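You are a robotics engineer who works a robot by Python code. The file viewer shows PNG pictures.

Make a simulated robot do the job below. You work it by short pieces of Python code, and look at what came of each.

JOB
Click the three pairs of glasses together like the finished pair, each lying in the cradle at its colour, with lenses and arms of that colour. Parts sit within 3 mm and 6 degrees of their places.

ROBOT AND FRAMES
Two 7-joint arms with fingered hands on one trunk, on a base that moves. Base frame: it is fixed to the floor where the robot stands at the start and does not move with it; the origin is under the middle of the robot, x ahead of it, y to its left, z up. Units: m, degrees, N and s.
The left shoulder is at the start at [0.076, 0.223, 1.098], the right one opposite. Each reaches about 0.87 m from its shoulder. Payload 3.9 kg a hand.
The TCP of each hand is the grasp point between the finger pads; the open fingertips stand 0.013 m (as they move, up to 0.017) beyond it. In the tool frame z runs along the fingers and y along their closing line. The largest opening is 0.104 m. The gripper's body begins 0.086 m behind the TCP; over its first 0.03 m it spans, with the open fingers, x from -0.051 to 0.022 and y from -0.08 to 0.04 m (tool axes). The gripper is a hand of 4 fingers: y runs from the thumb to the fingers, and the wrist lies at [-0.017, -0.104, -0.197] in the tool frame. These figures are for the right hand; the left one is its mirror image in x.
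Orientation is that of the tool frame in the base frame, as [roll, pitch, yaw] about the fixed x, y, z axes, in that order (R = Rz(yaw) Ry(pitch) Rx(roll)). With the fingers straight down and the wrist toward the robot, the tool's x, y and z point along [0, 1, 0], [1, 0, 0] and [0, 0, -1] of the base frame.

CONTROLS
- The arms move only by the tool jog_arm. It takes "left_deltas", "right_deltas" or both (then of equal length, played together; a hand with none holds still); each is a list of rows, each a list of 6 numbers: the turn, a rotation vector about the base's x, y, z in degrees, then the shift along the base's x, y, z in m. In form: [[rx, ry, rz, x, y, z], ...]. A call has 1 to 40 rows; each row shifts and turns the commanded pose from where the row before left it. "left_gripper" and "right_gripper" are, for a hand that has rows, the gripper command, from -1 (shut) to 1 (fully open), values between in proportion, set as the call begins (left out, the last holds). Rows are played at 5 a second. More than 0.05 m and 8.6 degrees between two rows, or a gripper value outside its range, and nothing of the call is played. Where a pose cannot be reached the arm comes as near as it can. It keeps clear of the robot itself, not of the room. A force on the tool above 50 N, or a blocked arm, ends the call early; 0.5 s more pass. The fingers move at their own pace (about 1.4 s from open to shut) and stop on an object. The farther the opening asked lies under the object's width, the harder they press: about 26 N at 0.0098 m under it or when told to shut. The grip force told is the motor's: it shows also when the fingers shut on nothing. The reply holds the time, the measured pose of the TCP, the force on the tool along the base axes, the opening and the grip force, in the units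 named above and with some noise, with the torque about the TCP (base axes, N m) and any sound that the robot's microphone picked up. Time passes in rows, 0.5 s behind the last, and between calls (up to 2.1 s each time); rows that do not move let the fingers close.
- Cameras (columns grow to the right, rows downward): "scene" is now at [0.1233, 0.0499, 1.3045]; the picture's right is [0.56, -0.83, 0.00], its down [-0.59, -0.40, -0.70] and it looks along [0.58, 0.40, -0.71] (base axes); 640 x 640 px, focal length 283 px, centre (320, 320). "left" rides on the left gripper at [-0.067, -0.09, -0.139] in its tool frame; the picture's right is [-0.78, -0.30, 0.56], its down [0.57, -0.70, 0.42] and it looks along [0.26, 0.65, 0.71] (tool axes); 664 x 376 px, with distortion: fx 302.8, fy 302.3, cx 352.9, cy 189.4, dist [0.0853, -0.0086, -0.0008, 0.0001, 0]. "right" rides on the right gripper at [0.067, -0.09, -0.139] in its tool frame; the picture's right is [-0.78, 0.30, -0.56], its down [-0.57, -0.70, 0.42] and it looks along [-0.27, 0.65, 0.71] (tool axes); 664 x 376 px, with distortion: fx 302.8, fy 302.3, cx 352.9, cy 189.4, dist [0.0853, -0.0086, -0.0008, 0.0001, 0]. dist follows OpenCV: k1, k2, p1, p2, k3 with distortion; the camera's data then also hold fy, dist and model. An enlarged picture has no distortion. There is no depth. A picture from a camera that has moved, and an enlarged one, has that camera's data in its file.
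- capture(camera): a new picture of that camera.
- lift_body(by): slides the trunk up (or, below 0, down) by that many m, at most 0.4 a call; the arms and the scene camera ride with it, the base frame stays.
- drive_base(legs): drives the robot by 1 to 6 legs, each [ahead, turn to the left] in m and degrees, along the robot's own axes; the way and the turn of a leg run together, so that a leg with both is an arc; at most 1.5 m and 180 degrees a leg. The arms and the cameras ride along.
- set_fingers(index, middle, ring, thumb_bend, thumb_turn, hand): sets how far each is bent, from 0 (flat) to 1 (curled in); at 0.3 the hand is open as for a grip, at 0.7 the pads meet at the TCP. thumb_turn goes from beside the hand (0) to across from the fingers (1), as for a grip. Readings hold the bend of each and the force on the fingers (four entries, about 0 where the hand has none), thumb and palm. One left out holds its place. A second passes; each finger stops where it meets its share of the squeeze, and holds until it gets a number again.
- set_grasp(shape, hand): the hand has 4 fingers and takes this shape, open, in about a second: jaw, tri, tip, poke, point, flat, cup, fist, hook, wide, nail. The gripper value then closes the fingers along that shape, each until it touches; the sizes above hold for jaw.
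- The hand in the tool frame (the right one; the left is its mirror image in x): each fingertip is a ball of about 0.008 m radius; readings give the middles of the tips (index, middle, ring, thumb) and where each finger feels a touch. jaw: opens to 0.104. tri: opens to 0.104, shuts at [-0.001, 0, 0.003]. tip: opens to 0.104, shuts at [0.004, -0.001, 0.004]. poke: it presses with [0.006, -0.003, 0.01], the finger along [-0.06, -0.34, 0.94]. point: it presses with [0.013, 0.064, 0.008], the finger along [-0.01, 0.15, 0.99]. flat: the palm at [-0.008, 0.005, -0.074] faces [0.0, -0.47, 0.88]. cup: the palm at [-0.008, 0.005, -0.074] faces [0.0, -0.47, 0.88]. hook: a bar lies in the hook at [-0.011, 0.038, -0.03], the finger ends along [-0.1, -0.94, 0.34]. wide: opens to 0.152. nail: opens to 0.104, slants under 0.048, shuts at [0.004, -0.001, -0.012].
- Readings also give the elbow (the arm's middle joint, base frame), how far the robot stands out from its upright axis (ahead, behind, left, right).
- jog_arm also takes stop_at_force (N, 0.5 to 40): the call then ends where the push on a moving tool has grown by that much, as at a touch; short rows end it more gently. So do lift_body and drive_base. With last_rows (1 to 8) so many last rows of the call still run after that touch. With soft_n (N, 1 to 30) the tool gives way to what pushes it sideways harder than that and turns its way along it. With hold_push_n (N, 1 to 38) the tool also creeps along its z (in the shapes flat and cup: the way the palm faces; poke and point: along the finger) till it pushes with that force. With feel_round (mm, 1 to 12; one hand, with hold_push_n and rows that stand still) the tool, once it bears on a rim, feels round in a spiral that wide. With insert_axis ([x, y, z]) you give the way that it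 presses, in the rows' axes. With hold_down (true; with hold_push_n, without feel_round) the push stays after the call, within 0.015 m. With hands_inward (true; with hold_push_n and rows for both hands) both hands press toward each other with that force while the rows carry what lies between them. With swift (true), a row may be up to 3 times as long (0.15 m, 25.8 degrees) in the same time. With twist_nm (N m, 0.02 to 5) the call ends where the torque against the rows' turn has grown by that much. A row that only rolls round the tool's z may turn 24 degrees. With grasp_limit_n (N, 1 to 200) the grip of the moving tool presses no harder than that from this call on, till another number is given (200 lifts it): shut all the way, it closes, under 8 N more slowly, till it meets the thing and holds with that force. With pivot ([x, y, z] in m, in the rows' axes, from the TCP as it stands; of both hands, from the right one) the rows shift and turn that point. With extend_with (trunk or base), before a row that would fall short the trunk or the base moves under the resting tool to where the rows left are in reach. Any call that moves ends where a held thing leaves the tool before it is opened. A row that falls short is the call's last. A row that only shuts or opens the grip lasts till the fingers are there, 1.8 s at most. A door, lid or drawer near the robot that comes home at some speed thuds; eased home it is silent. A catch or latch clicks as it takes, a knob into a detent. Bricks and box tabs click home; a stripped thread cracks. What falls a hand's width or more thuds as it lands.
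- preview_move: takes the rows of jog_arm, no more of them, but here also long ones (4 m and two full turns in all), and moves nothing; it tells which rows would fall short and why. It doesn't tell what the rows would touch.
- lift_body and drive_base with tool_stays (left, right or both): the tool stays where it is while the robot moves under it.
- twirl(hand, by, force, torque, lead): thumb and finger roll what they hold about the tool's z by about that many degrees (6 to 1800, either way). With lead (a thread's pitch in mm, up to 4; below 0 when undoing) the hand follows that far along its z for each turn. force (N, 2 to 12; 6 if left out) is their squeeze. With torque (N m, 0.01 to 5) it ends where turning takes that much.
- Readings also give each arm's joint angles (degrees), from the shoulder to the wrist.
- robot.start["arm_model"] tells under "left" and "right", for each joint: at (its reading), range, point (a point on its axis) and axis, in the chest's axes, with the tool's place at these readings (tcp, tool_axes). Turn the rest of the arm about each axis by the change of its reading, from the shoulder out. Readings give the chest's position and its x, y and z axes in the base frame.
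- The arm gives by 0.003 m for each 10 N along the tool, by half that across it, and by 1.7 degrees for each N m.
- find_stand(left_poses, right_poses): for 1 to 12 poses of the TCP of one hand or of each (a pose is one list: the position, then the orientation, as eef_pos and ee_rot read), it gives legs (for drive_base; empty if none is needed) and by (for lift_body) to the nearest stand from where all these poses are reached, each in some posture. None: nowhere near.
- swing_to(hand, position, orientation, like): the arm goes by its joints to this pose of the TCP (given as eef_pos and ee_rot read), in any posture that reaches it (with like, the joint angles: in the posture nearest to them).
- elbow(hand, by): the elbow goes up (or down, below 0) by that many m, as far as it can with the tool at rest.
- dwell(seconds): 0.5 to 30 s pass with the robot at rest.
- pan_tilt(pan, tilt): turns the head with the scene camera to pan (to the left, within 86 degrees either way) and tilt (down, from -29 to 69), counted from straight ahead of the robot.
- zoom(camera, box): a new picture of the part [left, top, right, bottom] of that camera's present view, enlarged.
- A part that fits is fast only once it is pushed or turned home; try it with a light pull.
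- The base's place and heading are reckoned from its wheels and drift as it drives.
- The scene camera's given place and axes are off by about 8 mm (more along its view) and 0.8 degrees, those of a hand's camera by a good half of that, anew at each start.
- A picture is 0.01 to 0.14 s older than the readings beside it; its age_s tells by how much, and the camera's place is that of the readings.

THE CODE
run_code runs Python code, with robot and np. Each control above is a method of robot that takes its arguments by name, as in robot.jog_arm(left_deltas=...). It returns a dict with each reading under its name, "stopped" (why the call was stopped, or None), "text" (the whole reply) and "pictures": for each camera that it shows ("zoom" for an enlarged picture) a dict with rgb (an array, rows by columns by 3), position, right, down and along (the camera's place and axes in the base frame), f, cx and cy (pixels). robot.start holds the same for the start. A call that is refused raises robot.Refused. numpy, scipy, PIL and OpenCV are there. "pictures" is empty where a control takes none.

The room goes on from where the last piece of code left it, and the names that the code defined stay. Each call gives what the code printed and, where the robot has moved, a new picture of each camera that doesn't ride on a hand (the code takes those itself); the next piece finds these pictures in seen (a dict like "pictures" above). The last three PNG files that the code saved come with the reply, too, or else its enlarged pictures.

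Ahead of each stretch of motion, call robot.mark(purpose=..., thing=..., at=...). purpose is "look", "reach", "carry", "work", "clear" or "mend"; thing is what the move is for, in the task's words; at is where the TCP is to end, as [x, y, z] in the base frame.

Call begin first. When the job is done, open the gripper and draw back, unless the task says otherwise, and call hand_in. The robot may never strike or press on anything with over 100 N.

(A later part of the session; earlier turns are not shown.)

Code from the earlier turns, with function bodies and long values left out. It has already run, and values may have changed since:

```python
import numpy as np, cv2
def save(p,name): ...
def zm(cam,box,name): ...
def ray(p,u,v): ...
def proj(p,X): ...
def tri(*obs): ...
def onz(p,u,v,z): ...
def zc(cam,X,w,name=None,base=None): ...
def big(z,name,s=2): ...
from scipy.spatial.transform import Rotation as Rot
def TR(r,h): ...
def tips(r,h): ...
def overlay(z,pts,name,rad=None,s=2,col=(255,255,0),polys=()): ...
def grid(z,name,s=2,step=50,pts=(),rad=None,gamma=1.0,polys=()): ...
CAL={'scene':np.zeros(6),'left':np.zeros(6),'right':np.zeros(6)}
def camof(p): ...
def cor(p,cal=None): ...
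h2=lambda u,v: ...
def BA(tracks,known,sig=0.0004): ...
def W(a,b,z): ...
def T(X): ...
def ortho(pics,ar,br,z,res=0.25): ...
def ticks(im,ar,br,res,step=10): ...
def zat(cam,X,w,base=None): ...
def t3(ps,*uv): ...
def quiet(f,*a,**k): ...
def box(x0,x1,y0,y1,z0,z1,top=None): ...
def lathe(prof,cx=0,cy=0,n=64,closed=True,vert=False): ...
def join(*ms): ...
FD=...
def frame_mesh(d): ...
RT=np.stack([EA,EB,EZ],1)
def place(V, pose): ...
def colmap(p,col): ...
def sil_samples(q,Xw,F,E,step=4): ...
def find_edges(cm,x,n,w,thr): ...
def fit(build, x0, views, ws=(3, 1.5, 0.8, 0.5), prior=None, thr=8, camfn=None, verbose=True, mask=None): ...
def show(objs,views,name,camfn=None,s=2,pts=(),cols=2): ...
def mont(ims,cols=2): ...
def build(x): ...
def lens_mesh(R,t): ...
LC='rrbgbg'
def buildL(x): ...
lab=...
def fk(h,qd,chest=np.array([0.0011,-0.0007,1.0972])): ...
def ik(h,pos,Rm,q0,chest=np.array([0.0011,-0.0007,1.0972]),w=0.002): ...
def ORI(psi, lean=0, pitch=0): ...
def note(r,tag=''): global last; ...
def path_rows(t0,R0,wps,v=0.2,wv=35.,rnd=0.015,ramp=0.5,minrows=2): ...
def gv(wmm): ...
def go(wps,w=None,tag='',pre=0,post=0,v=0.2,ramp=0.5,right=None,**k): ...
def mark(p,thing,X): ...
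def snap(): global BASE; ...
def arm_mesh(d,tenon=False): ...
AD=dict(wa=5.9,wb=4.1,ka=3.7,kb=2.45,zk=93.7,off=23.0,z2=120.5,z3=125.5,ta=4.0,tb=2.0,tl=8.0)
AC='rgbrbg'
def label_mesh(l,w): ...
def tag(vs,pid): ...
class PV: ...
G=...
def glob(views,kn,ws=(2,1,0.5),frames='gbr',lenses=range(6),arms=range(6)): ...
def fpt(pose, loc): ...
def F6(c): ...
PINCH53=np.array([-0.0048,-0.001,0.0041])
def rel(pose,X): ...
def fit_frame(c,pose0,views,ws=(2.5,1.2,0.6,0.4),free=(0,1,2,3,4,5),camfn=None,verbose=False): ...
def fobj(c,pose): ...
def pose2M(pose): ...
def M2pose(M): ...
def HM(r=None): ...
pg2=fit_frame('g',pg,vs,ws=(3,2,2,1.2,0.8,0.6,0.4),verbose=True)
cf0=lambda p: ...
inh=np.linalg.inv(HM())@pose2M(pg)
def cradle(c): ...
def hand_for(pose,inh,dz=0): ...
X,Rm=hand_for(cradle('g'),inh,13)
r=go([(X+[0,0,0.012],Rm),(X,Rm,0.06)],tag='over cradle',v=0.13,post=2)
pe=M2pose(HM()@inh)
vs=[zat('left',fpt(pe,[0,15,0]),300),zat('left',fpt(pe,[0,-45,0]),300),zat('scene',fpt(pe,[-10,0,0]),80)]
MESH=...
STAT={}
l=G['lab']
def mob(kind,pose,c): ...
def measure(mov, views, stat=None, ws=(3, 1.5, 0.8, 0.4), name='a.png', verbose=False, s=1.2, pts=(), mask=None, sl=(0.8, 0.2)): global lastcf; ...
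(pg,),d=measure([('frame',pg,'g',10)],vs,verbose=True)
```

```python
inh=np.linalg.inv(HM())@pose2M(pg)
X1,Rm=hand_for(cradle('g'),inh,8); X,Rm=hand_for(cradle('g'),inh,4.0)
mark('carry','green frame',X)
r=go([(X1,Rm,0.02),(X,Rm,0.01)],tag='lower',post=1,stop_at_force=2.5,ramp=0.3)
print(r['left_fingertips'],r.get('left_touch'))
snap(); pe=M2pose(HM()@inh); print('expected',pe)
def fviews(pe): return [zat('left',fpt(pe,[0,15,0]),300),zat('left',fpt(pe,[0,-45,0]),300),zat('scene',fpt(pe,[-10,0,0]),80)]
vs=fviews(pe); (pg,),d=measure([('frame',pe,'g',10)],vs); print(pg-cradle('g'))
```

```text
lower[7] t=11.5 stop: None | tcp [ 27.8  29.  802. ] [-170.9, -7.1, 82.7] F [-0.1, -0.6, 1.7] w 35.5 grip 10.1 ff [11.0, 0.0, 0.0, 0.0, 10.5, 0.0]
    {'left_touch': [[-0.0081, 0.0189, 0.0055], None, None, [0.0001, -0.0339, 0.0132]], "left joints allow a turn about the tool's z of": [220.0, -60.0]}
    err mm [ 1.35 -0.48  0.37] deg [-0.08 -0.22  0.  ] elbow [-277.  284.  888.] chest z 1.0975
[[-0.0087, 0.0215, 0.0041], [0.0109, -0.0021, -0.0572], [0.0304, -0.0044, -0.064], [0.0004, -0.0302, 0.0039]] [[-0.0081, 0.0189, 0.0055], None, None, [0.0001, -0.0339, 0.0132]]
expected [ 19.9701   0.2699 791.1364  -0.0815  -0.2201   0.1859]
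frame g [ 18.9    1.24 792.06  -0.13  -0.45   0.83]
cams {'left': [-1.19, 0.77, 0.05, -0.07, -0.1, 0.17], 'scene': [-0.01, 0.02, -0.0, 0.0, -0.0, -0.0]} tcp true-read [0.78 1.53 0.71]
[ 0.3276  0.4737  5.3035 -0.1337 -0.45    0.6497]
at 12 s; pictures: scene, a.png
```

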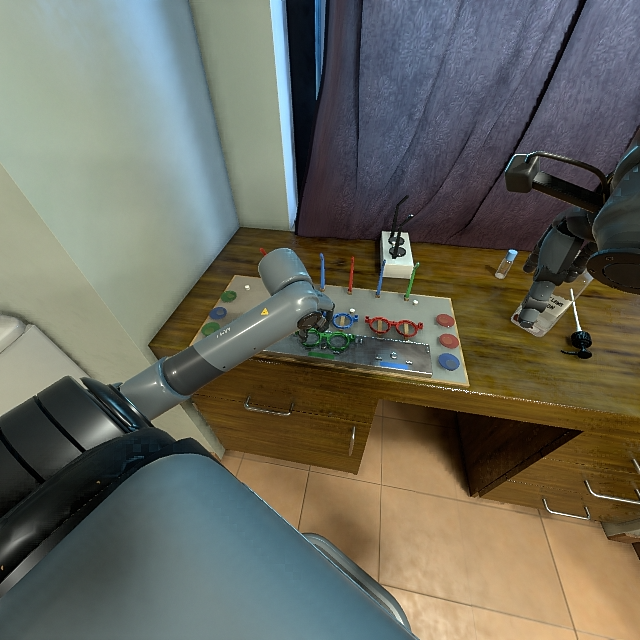

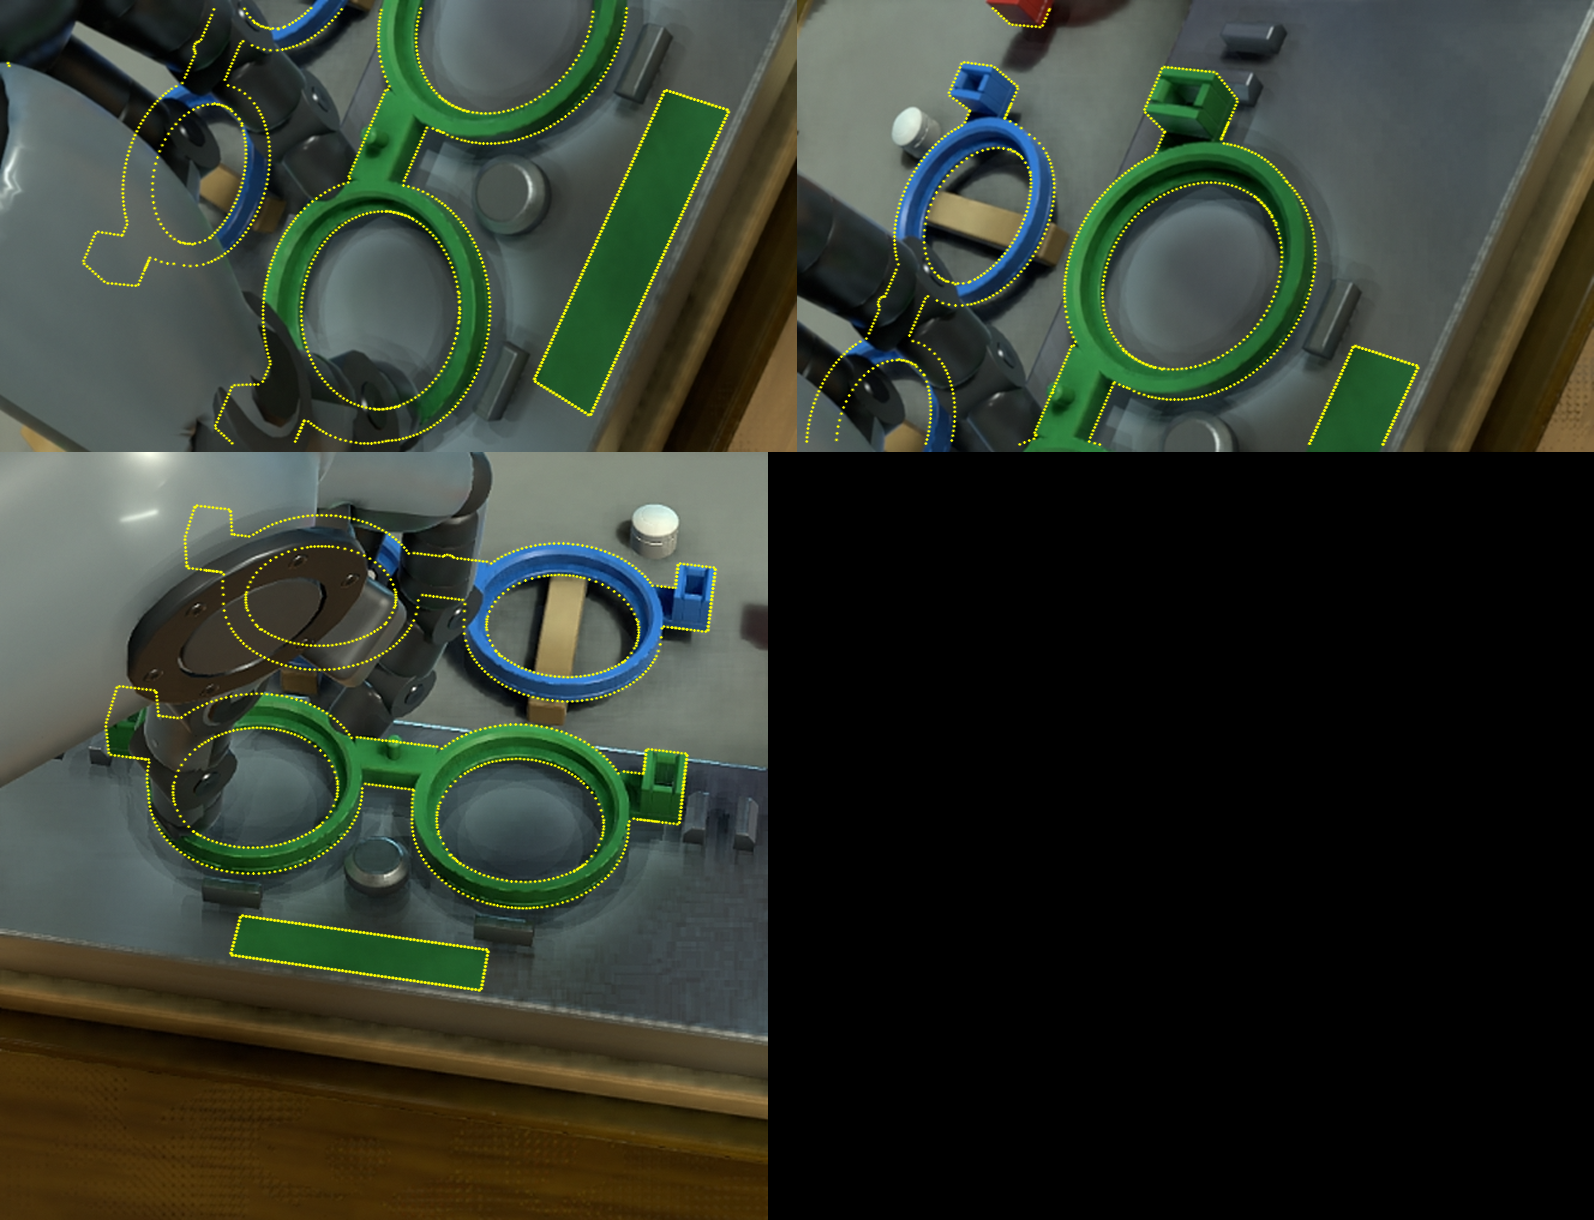

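```python
t,R=TR(last,'left'); mark('clear','green frame',t+[0,0,0.03])
r=note(robot.jog_arm(left_deltas=[[0,0,0,0,0,0.001],[0,0,0,0,0,0.002]],left_gripper=gv(61)),'release')
Rg=ORI(31,0,-1.1); Xg=fpt(F6('b'),[0,33,3.0])-Rg@PINCH53
t,R=TR(last,'left'); mark('reach','blue frame',Xg)
r=go([(t+[0,0,0.03],None),(Xg+[0,0,0.04],Rg),(Xg,Rg,0.07)],tag='at blue',v=0.13,post=1)
print(r['left_fingertips']); snap()
vs=fviews(F6('b'))[:2]+[zat('scene',W(55,0,790),85)]
(pg,),d=measure([('frame',cradle('g'),'g',10)],vs); print(pg-cradle('g'))
for i in (0,3): print(rel(F6('b'),tips(last,'left')[i])+d-[0,33,0])
```

```text
release t=12.4 stop: None | tcp [ 27.5  30.5 804.3] [-170.8, -7.1, 82.7] F [-0.4, -0.1, 0.0] w 42.9 grip 0.1 ff [0.0, 0.0, 0.1, 0.1, 0.0, 0.0]
    {"left joints allow a turn about the tool's z of": [220.0, -90.0]}
at blue[11] t=15.0 stop: None | tcp [102.1  37.4 786.3] [179.0, 0.0, 83.1] F [0.0, -0.7, -0.3] w 65.3 grip 0.0 ff [0.0, 0.0, 0.0, 0.0, 0.0, 0.0]
    {"left joints allow a turn about the tool's z of": [200.0, -210.0]}
    err mm [-0.06  0.48  0.18] deg [ 0.05  0.09 -0.2 ] elbow [-276.  269.  876.] chest z 1.0974
[[-0.0099, 0.0373, 0.0042], [0.0107, -0.0037, -0.0457], [0.0299, -0.0076, -0.0539], [0.0, -0.0393, 0.0034]]
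frame g [ 17.32   0.86 787.25   0.08  -0.15   0.78]
cams {'left': [-0.85, 0.19, 0.54, -0.1, 0.03, 0.06], 'scene': [-0.0, -0.03, 0.0, 0.0, 0.0, -0.01]} tcp true-read [ 0.71  0.76 -0.12]
[-1.2544  0.0969  0.5016  0.075  -0.1475  0.5925]
[ 30.667  -23.0462   3.6332]
[-29.5665  25.305    3.0963]
at 15 s; pictures: scene, a.png
```

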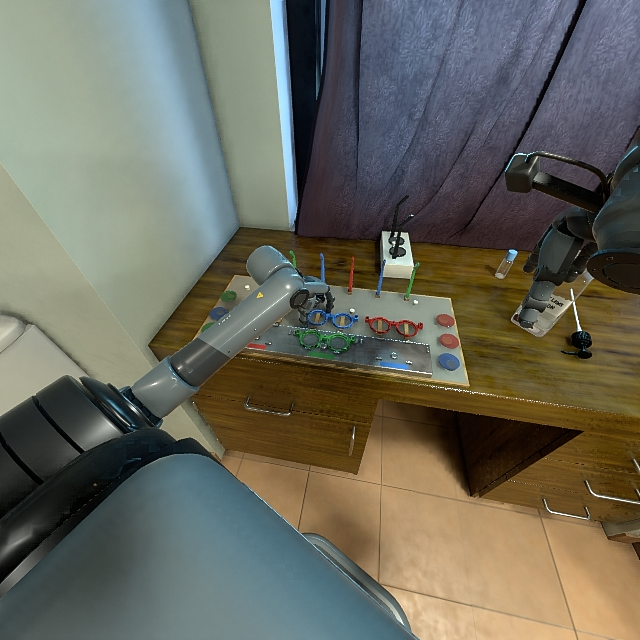

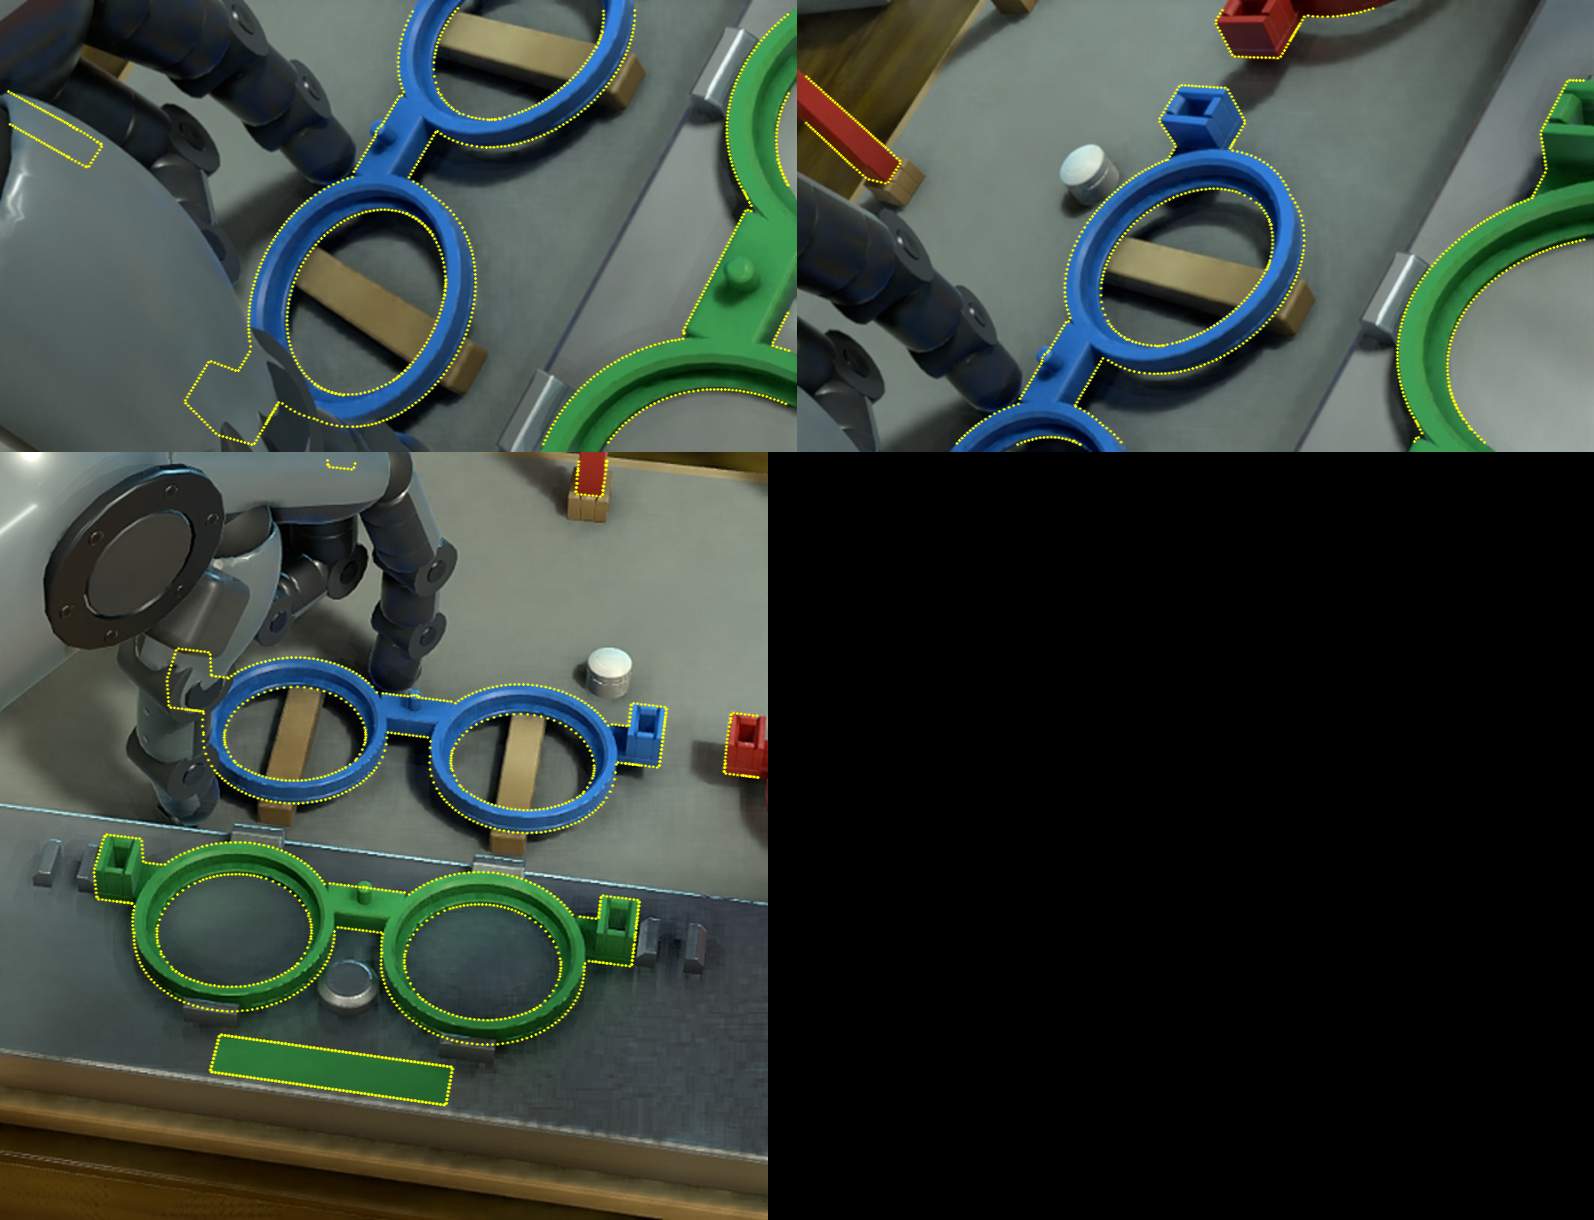

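```python
STAT['frameg']=('frame',pg,'g'); pb=STAT.pop('frameb')[1]
r=note(robot.jog_arm(left_deltas=[[0]*6],left_gripper=-1,grasp_limit_n=5),'close'); print(r['left_fingertips'])
snap(); vs=fviews(pb)[:2]+[zat('scene',W(55,0,790),85)]; print(vs[0]['age_s'])
(pb,),d=measure([('frame',pb,'b',10)],vs)
for i in (0,3): print(rel(pb,tips(last,'left')[i])+d-[0,33,0])
```

```text
close t=16.5 stop: None | tcp [102.1  37.2 786.4] [179.0, 0.0, 83.1] F [-0.1, -0.4, -0.5] w 48.0 grip 4.6 ff [4.8, 0.0, 0.0, 0.0, 4.9, 0.1]
    {'left_mean force': [0.08, 0.06, 0.21], 'left_touch': [[-0.0085, 0.0215, 0.0035], None, None, [-0.0011, -0.031, 0.0028]], "left joints allow a turn about the tool's z of": [200.0, -210.0]}
[[-0.009, 0.0277, 0.0045], [0.0115, -0.0038, -0.0503], [0.0298, -0.0068, -0.058], [0.0013, -0.0369, 0.0024]]
0.04
frame b [ 96.77   2.69 779.44   0.31  -0.83   2.46]
cams {'left': [-0.85, 0.16, 0.53, -0.1, 0.03, 0.07], 'scene': [-0.0, 0.01, 0.01, 0.0, 0.0, -0.01]} tcp true-read [ 0.72  0.73 -0.09]
[ 25.7329 -20.9391   2.4295]
[-22.3304  23.4629   3.8606]
at 16 s; pictures: scene, a.png
```

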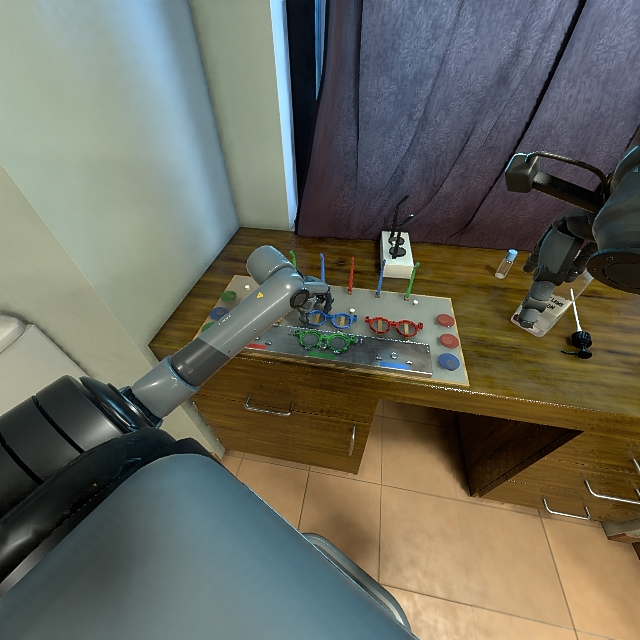

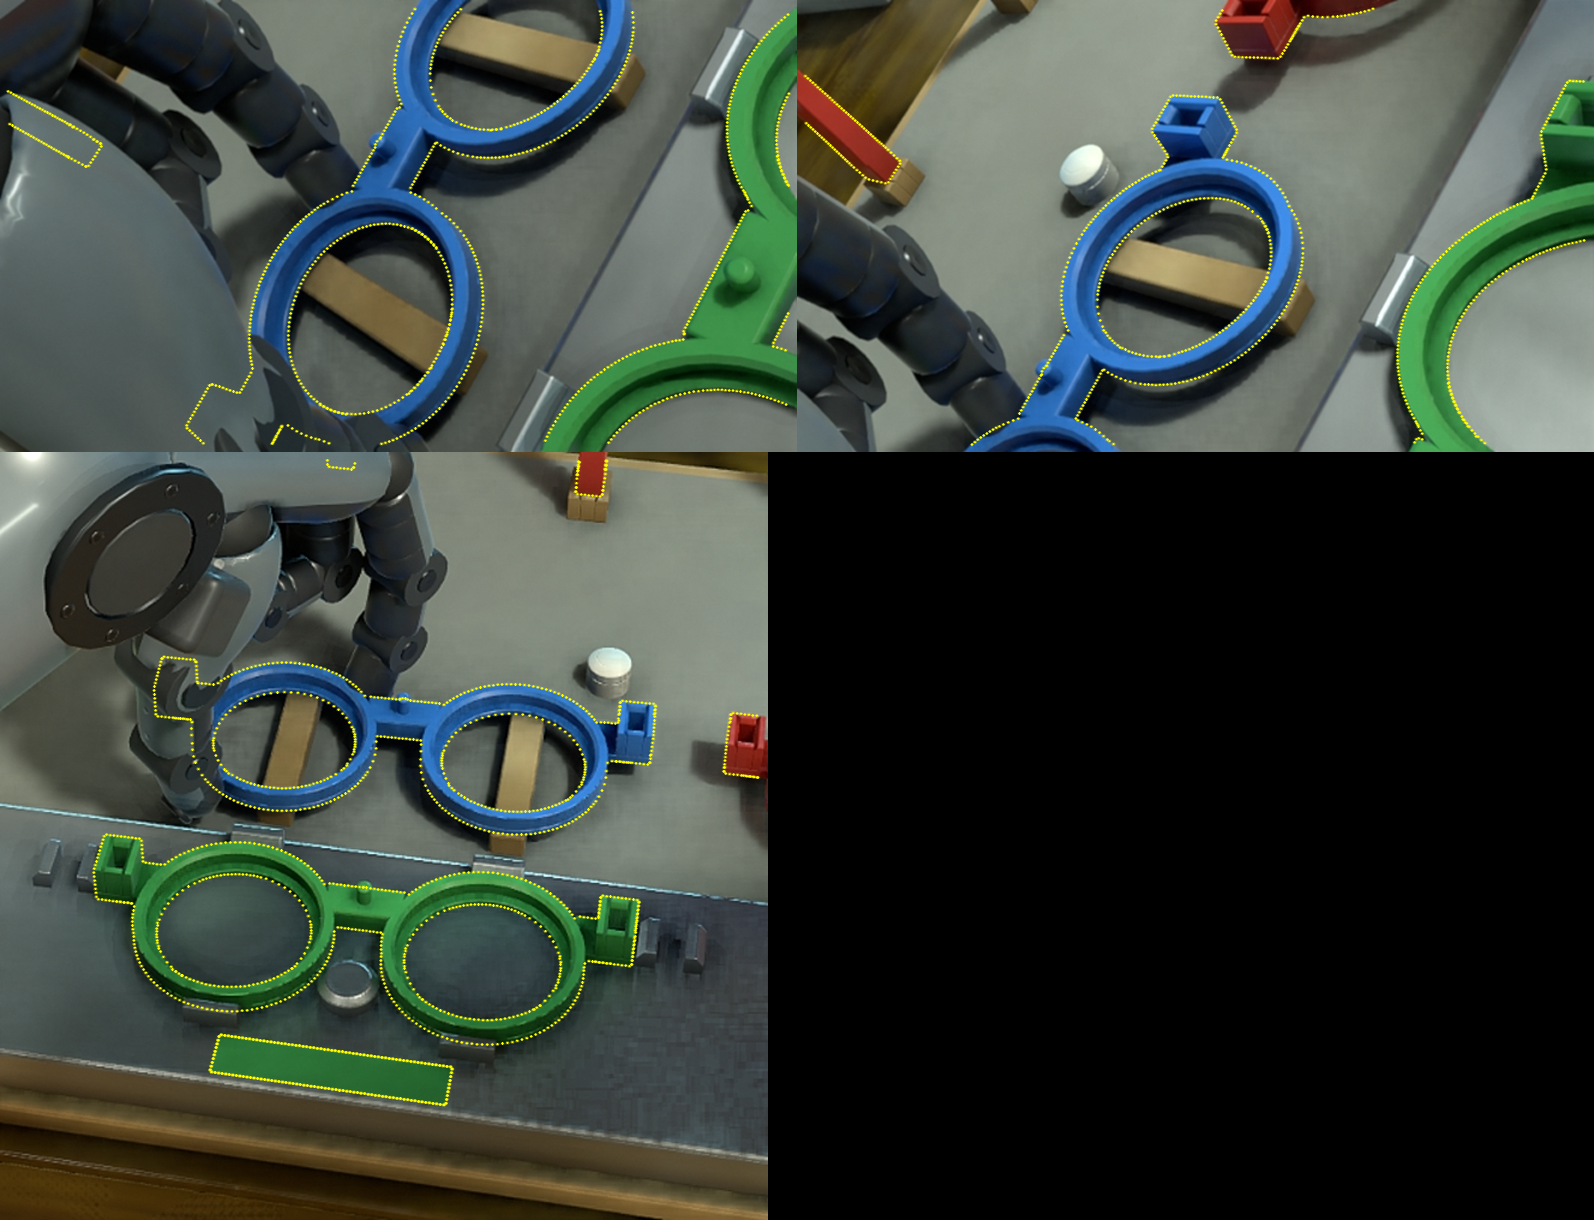

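```python
def carry_frame(c,p,up=0.036):
    global inh
    inh=np.linalg.inv(HM())@pose2M(p-np.r_[d,0,0,0])
    X,Rm=hand_for(cradle(c),inh,13); t,R=TR(last,'left')
    mark('carry',{'r':'red','g':'green','b':'blue'}[c]+' frame',X-[0,0,0.007])
    r=go([(t+[0,0,up],None,0.07),(X+[0,0,0.016],Rm),(X,Rm,0.05)],tag='over cradle',v=0.14,post=1)
    print(r['left_fingertips'],r.get('left_touch')); snap(); pe=M2pose(HM()@inh); print('expected',pe); return pe
pe=carry_frame('b',pb)
vs=fviews(pe)+[zat('right',fpt(pe,[-10,0,0]),200)]
(pb,),d=measure([('frame',pe,'b',10)],vs,ws=(5,3,1.5,0.8,0.4)); print(pb-cradle('b'))
```

```text
over cradle[15] t=19.6 stop: None | tcp [  27.8 -126.5  806.3] [179.2, 1.0, 81.0] F [0.3, 0.0, -0.1] w 48.5 grip 4.4 ff [4.6, 0.0, 0.0, 0.0, 4.6, 0.1]
    {'left_touch': [[-0.0079, 0.0224, 0.0039], None, None, [-0.0027, -0.0311, 0.0022]], "left joints allow a turn about the tool's z of": [220.0, -80.0]}
    err mm [ 1.12 -0.57 -0.02] deg [-0.41 -0.11  0.18] elbow [-246.  205.  858.] chest z 1.0974
[[-0.009, 0.0277, 0.0045], [0.0106, -0.0029, -0.0559], [0.0302, -0.0047, -0.0617], [0.0002, -0.0373, 0.0024]] [[-0.0079, 0.0224, 0.0039], None, None, [-0.0027, -0.0311, 0.0022]]
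expected [  20.3282 -161.5775  799.9674   -0.4137   -0.1103    0.3645]
frame b [  21.16 -160.33  798.64    2.31   -2.8     1.27]
cams {'left': [-1.17, 0.37, -2.12, 0.05, -0.03, 0.07], 'right': [-0.08, -0.0, 0.2, -0.03, -0.0, 0.05], 'scene': [-0.04, 0.02, -0.01, 0.0, 0.01, 0.0]} tcp true-read [-0.63  1.14  2.1 ]
[ 2.0706  0.6087 11.8875  2.3078 -2.8003  1.0886]
at 20 s; pictures: scene, a.png
```

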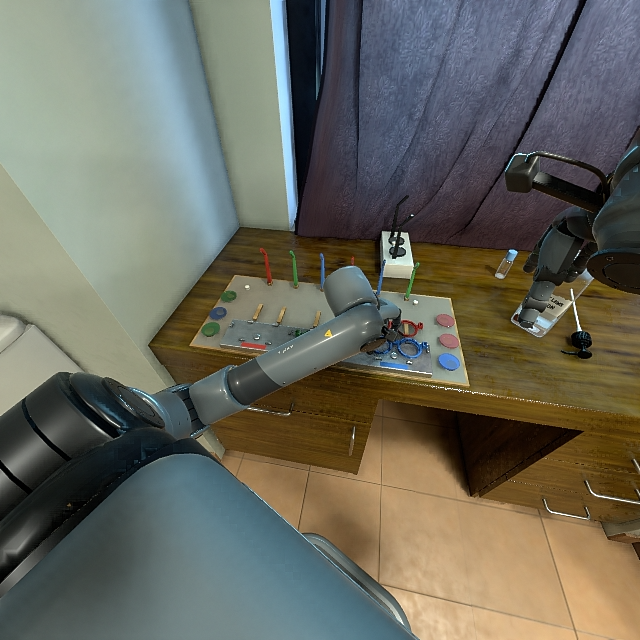

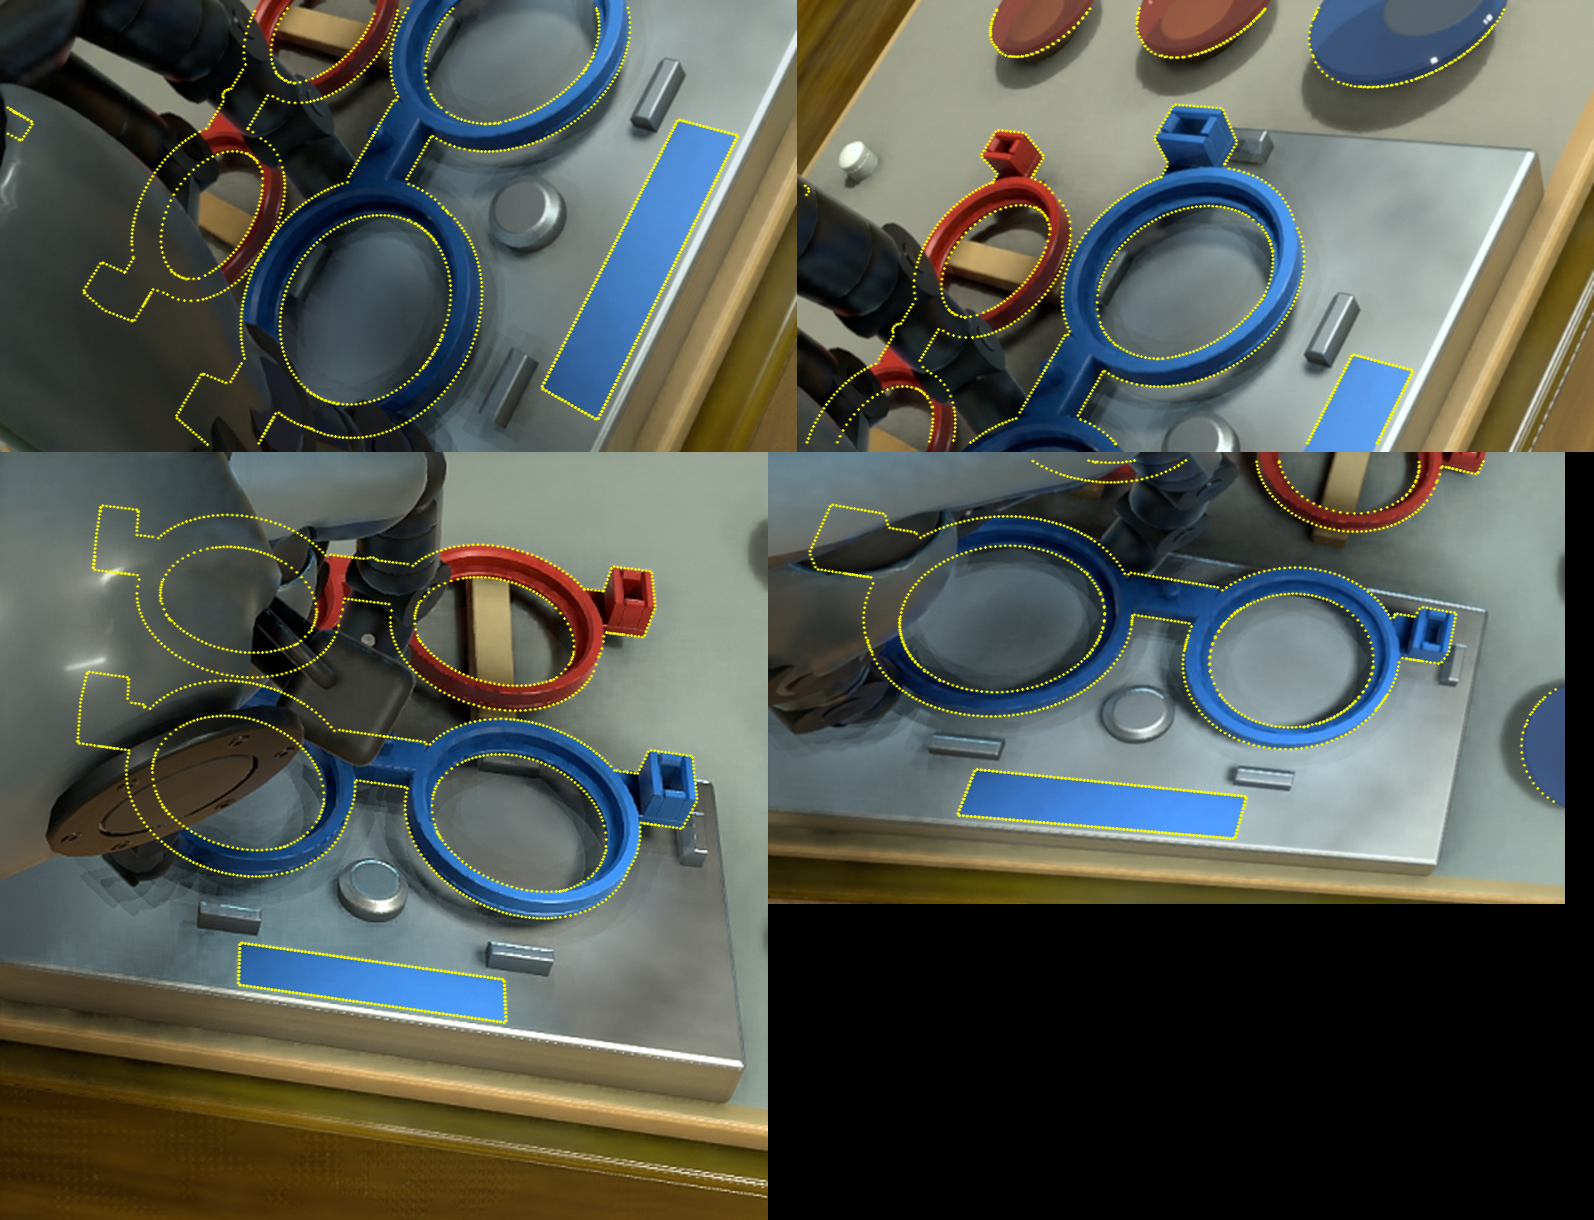

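```python
def lower_frame(c,p,h=5.6):
    global inh
    inh=np.linalg.inv(HM())@pose2M(p)
    X1,Rm=hand_for(cradle(c),inh,8.5); X,Rm=hand_for(cradle(c),inh,h)
    r=go([(X1,Rm,0.02),(X,Rm,0.015)],tag='lower',stop_at_force=2.5,ramp=0.3)
    print(r['left_fingertips'],r.get('left_touch')); snap(); return M2pose(HM()@inh)
pe=lower_frame('b',pb)
vs=fviews(pe)+[zat('right',fpt(pe,[-10,0,0]),200)]
(pb,),d=measure([('frame',pe,'b',10)],vs); print(pb-cradle('b'))
```

```text
lower[4] t=20.6 stop: None | tcp [  25.1 -126.7  799.6] [-179.5, 4.6, 79.8] F [-0.4, -0.9, -0.4] w 48.5 grip 4.6 ff [4.7, 0.1, 0.0, 0.0, 4.6, 0.0]
    {'left_touch': [[-0.0086, 0.022, 0.0041], None, None, [-0.0021, -0.0307, 0.0023]], "left joints allow a turn about the tool's z of": [220.0, -80.0]}
    err mm [-1.62  0.37  1.32] deg [ 0.08  0.31 -0.13] elbow [-253.  206.  856.] chest z 1.0974
[[-0.009, 0.0277, 0.0045], [0.0106, -0.0029, -0.0559], [0.0302, -0.0047, -0.0617], [0.0002, -0.0373, 0.0024]] [[-0.0086, 0.022, 0.0041], None, None, [-0.0021, -0.0307, 0.0023]]
frame b [  18.37 -160.52  793.34    0.18    0.25    0.04]
cams {'left': [-0.42, 1.15, -0.98, -0.05, 0.0, 0.12], 'right': [0.01, -0.03, 0.06, -0.04, 0.0, 0.05], 'scene': [0.01, -0.01, 0.02, 0.0, 0.0, -0.0]} tcp true-read [-0.67  1.53  0.38]
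[-0.7239  0.4238  6.583   0.1773  0.2529 -0.1437]
at 21 s; pictures: scene, a.png
```

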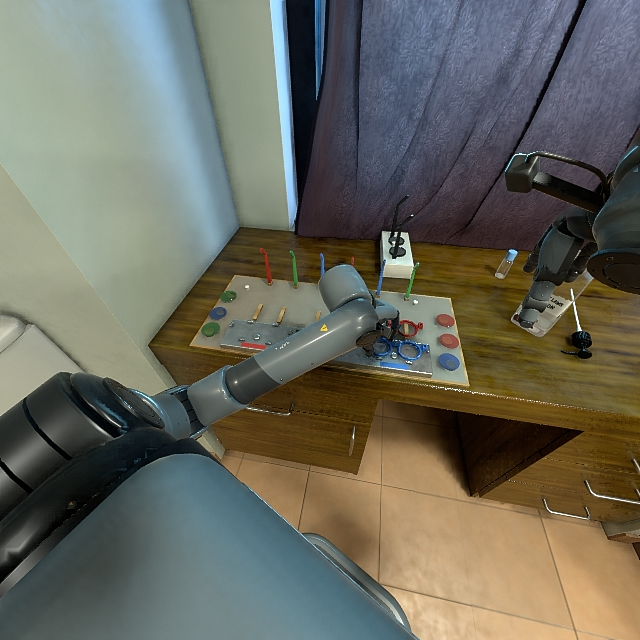

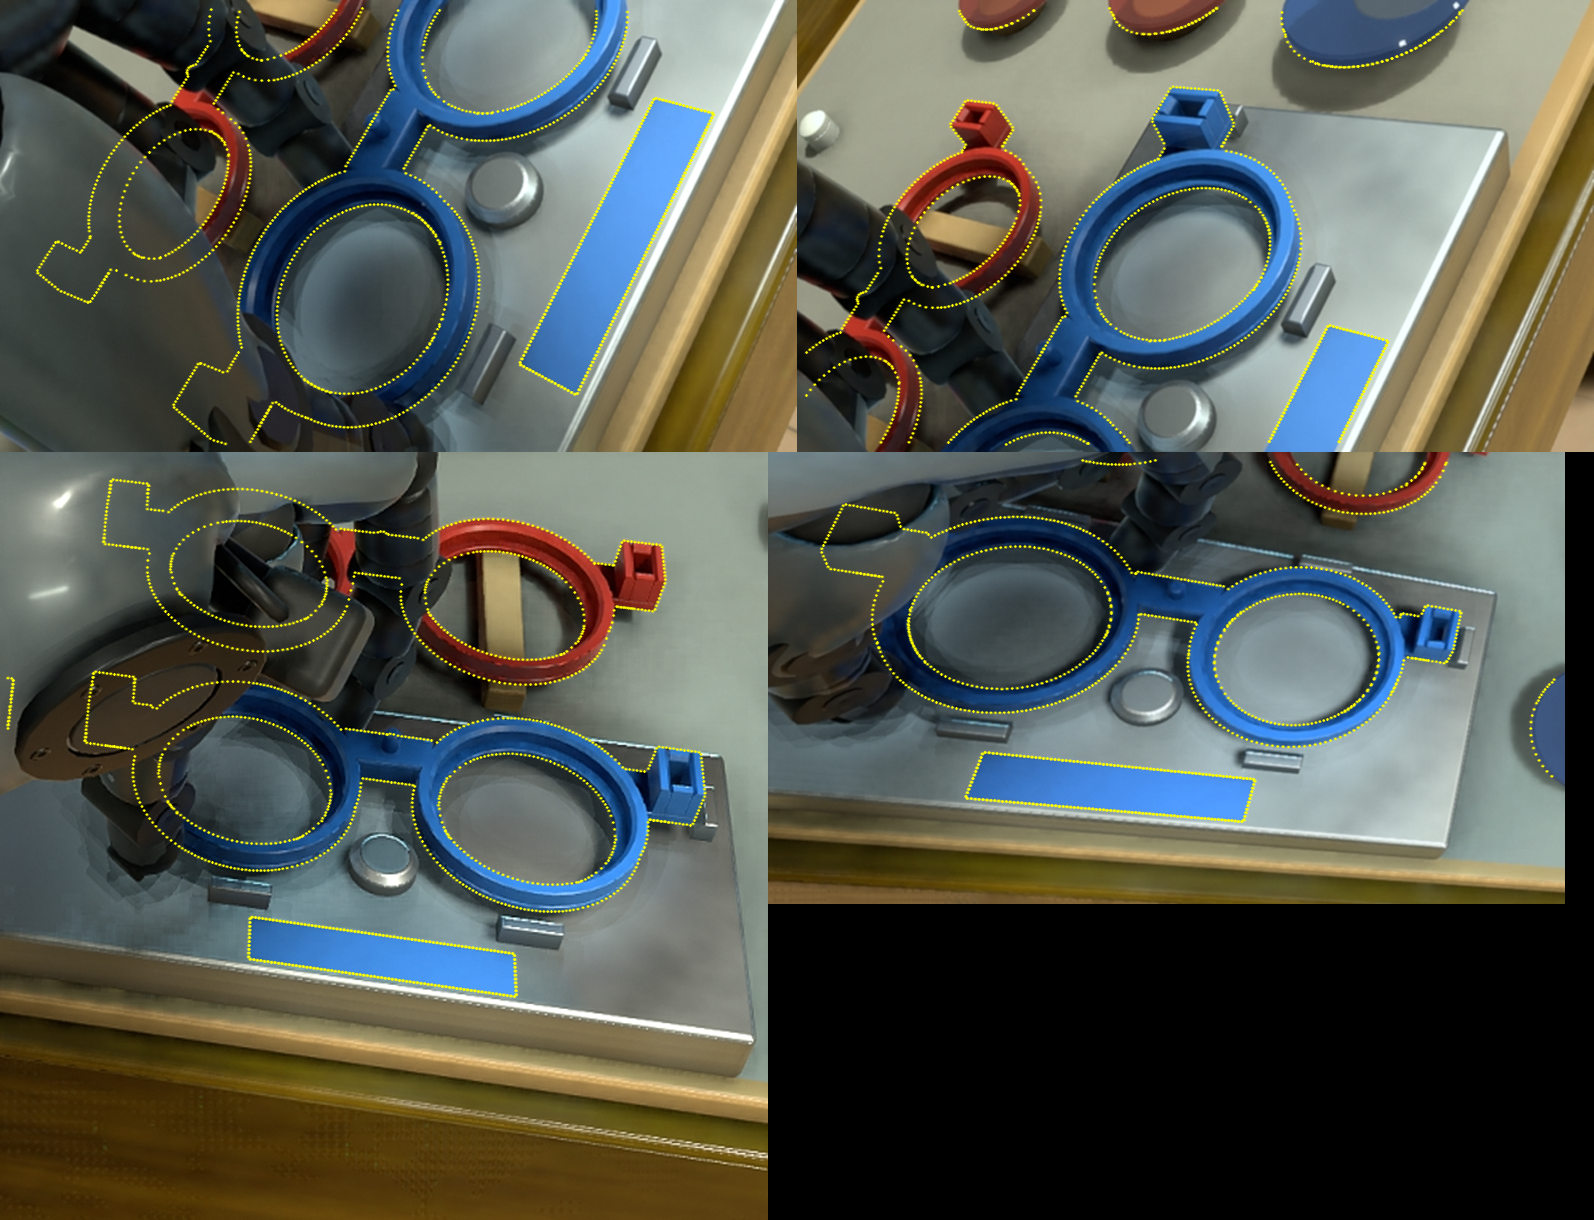

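```python
t,R=TR(last,'left'); mark('clear','blue frame',t+[0,0,0.03])
r=note(robot.jog_arm(left_deltas=[[0,0,0,0.0003,0.0,-0.001],[0]*6,[0]*6],left_gripper=gv(61)),'release')
Rg=ORI(31,0,-1.1); Xg=fpt(F6('r'),[0,33,3.2])-Rg@PINCH53-RT@np.array([0,0.0012,0.0005])
t,R=TR(last,'left'); mark('reach','red frame',Xg)
r=go([(t+[0,0,0.03],None),(Xg+[0,0,0.04],Rg),(Xg,Rg,0.07)],tag='at red',v=0.13,post=1)
print(r['left_fingertips']); snap()
vs=fviews(F6('r'))[:2]+[zat('scene',W(55,-161,790),85),zat('right',W(30,-161,790),200)]
(pb,),d=measure([('frame',cradle('b'),'b',10)],vs); print(pb-cradle('b'))
for i in (0,3): print(rel(F6('r'),tips(last,'left')[i])+d-[0,33,0])
```

```text
release t=21.7 stop: None | tcp [  25.7 -126.1  797.3] [-179.6, 4.6, 79.8] F [0.5, -0.4, 0.1] w 61.1 grip 0.1 ff [0.0, 0.1, 0.1, 0.0, 0.1, 0.1]
    {'left_mean force': [-0.03, 0.14, -0.13], "left joints allow a turn about the tool's z of": [220.0, -80.0]}
at red[11] t=24.0 stop: None | tcp [ 105.1 -126.7  785.5] [179.0, -0.4, 83.4] F [0.1, -0.4, -0.3] w 62.1 grip 0.1 ff [0.0, 0.0, 0.1, 0.0, 0.0, 0.1]
    {"left joints allow a turn about the tool's z of": [200.0, -110.0]}
    err mm [ 1.44 -1.42 -0.32] deg [ 0.39 -0.12  0.1 ] elbow [-207.  181.  869.] chest z 1.0974
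[[-0.0102, 0.037, 0.0038], [0.0107, -0.003, -0.046], [0.0301, -0.0067, -0.0538], [-0.0008, -0.04, 0.0033]]
frame b [  18.28 -160.25  787.09   -0.03   -0.2     0.1 ]
cams {'left': [-0.91, 1.11, -0.67, -0.05, 0.05, 0.09], 'right': [-0.16, -0.04, 0.26, -0.04, -0.0, 0.02], 'scene': [-0.01, -0.01, -0.03, -0.0, 0.0, -0.01]} tcp true-read [-0.34  1.55  0.41]
[-0.8084  0.6917  0.3374 -0.0255 -0.1963 -0.0872]
[ 30.8436 -25.3053   3.6809]
[-30.2223  22.5273   2.9027]
at 24 s; pictures: scene, a.png
```

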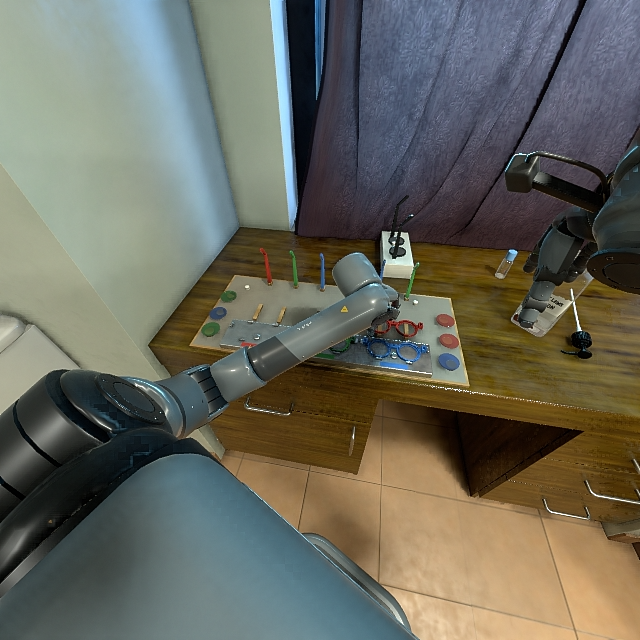

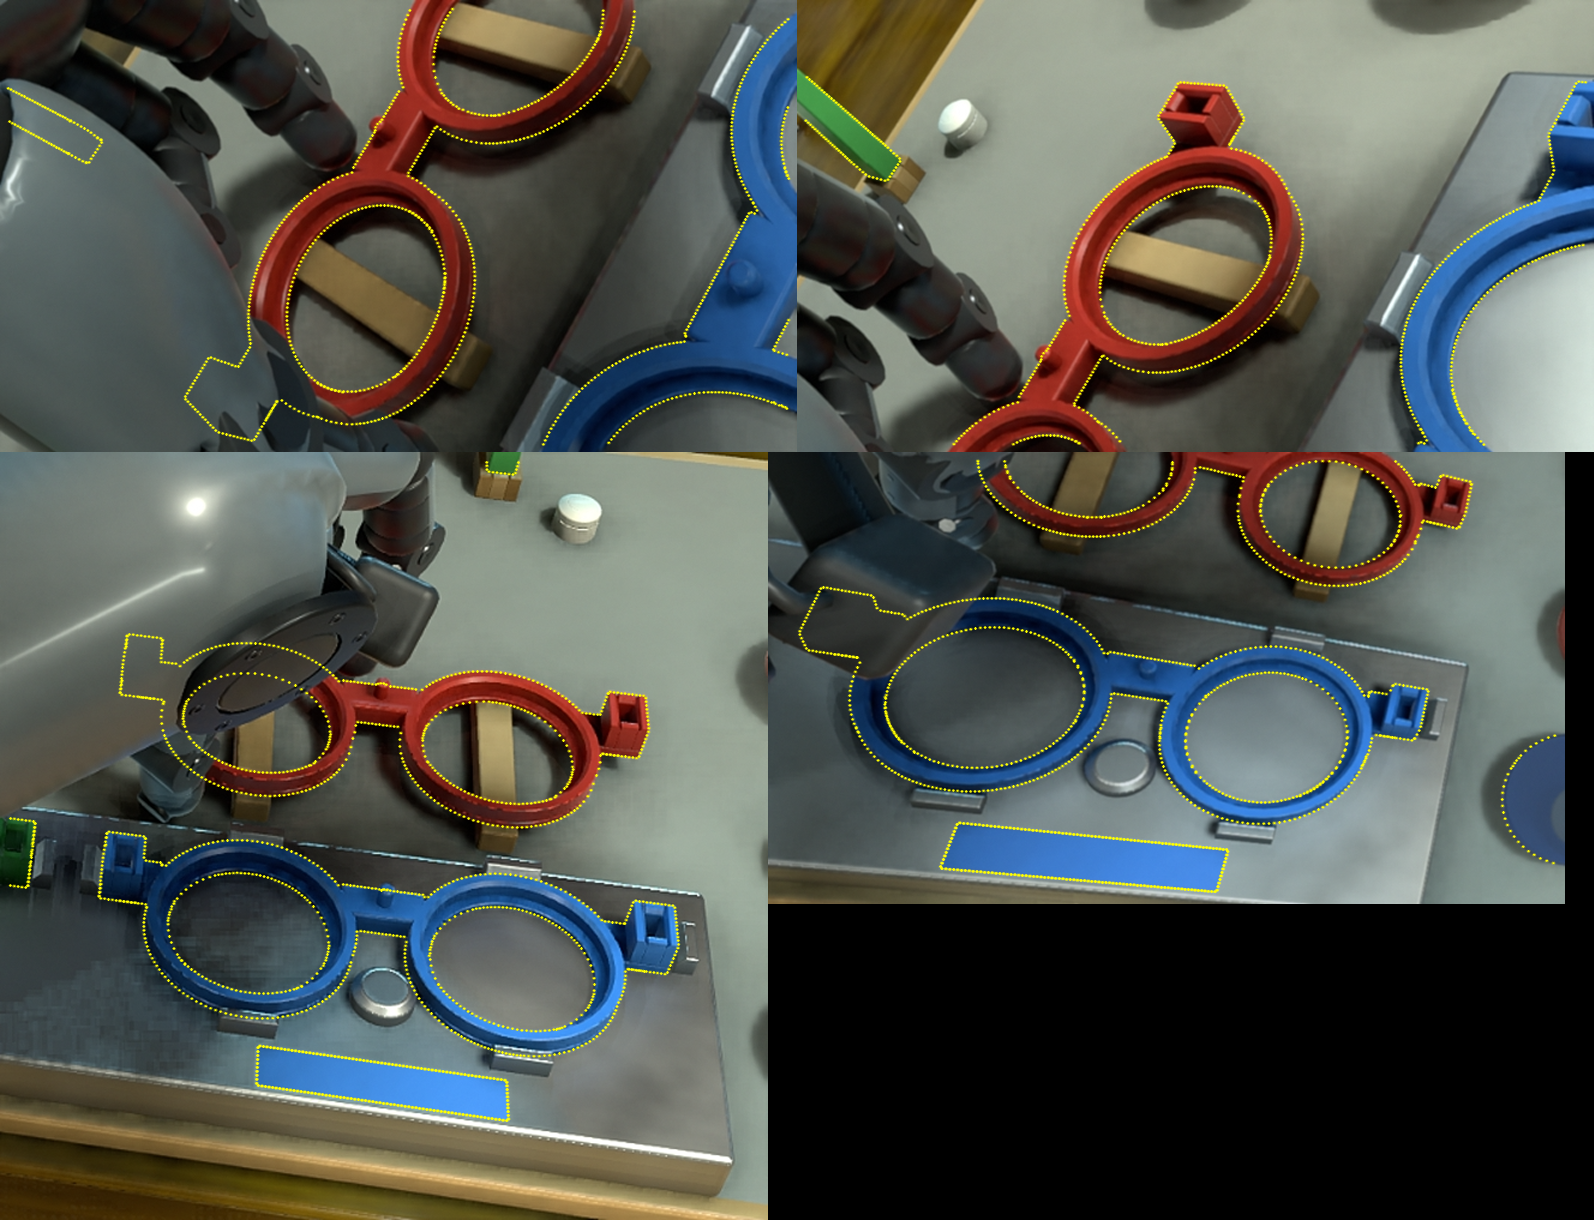

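```python
STAT['frameb']=('frame',pb,'b'); prd=STAT.pop('framer')[1]
r=note(robot.jog_arm(left_deltas=[[0]*6],left_gripper=-1,grasp_limit_n=6),'close'); print(r['left_fingertips'])
snap(); vs=fviews(prd)[:2]+[zat('scene',W(55,-161,790),85)]
(prd,),d=measure([('frame',prd,'r',10)],vs,name=None)
hs=[rel(prd,tips(last,'left')[i])+d-[0,33,0] for i in (0,3)]; print(hs)
if all(0.5<h[2]<5.3 for h in hs) and r['left_gripper_width']>0.045:
    pe=carry_frame('r',prd)
    vs=fviews(pe)
    (prd,),d=measure([('frame',pe,'r',10)],vs,ws=(5,3,1.5,0.8,0.4)); print(prd-cradle('r'))
```

```text
close t=25.5 stop: None | tcp [ 105.2 -126.6  785.5] [179.0, -0.4, 83.4] F [-0.2, 0.1, 0.1] w 46.8 grip 5.5 ff [5.6, 0.1, 0.0, 0.0, 5.4, 0.0]
    {'left_mean force': [-0.2, 0.08, -0.27], 'left_touch': [[-0.008, 0.0224, 0.0039], None, None, [0.0021, -0.0275, 0.0031]], "left joints allow a turn about the tool's z of": [200.0, -110.0]}
[[-0.0091, 0.028, 0.0032], [0.0108, -0.0023, -0.0505], [0.0295, -0.0075, -0.0594], [0.0016, -0.0352, 0.0027]]
frame r [  99.92 -159.07  778.92    0.2    -0.2    -1.3 ]
cams {'left': [-0.69, 1.01, -0.73, -0.08, -0.01, 0.14], 'scene': [-0.0, 0.0, -0.06, 0.01, 0.0, -0.0]} tcp true-read [-0.39  1.55  0.47]
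[array([ 24.0844, -20.6171,   4.1541]), array([-25.5825,  19.9036,   3.6543])]
over cradle[20] t=29.7 stop: None | tcp [ 18.6 197.7 807.1] [179.1, 0.1, 84.6] F [-0.3, 0.7, -0.1] w 46.9 grip 5.9 ff [5.4, 0.0, 0.0, 0.1, 5.3, 0.0]
    {'left_touch': [[-0.0082, 0.023, 0.0044], None, None, [0.0012, -0.028, 0.0033]], "left joints allow a turn about the tool's z of": [190.0, -250.0]}
    err mm [-3.52  1.05  0.43] deg [-0.18  0.13 -0.28] elbow [-397.  323.  899.] chest z 1.0974
[[-0.0091, 0.028, 0.0032], [0.0106, -0.0019, -0.0578], [0.0304, -0.0049, -0.0642], [-0.0003, -0.0354, 0.0028]] [[-0.0082, 0.023, 0.0044], None, None, [0.0012, -0.028, 0.0033]]
expected [ 14.357  163.5125 800.3012  -0.1805   0.1338  -0.1012]
frame r [ 18.15 164.   797.88   2.85  -2.61   1.05]
cams {'left': [-1.12, -0.4, -0.36, 0.08, 0.09, 0.14], 'scene': [-0.02, -0.04, -0.02, 0.01, 0.0, -0.0]} tcp true-read [ 0.59 -0.02  1.03]
[ 0.0938  1.5389 11.1318  2.8528 -2.6083  0.8722]
at 30 s; pictures: scene, a.png
```

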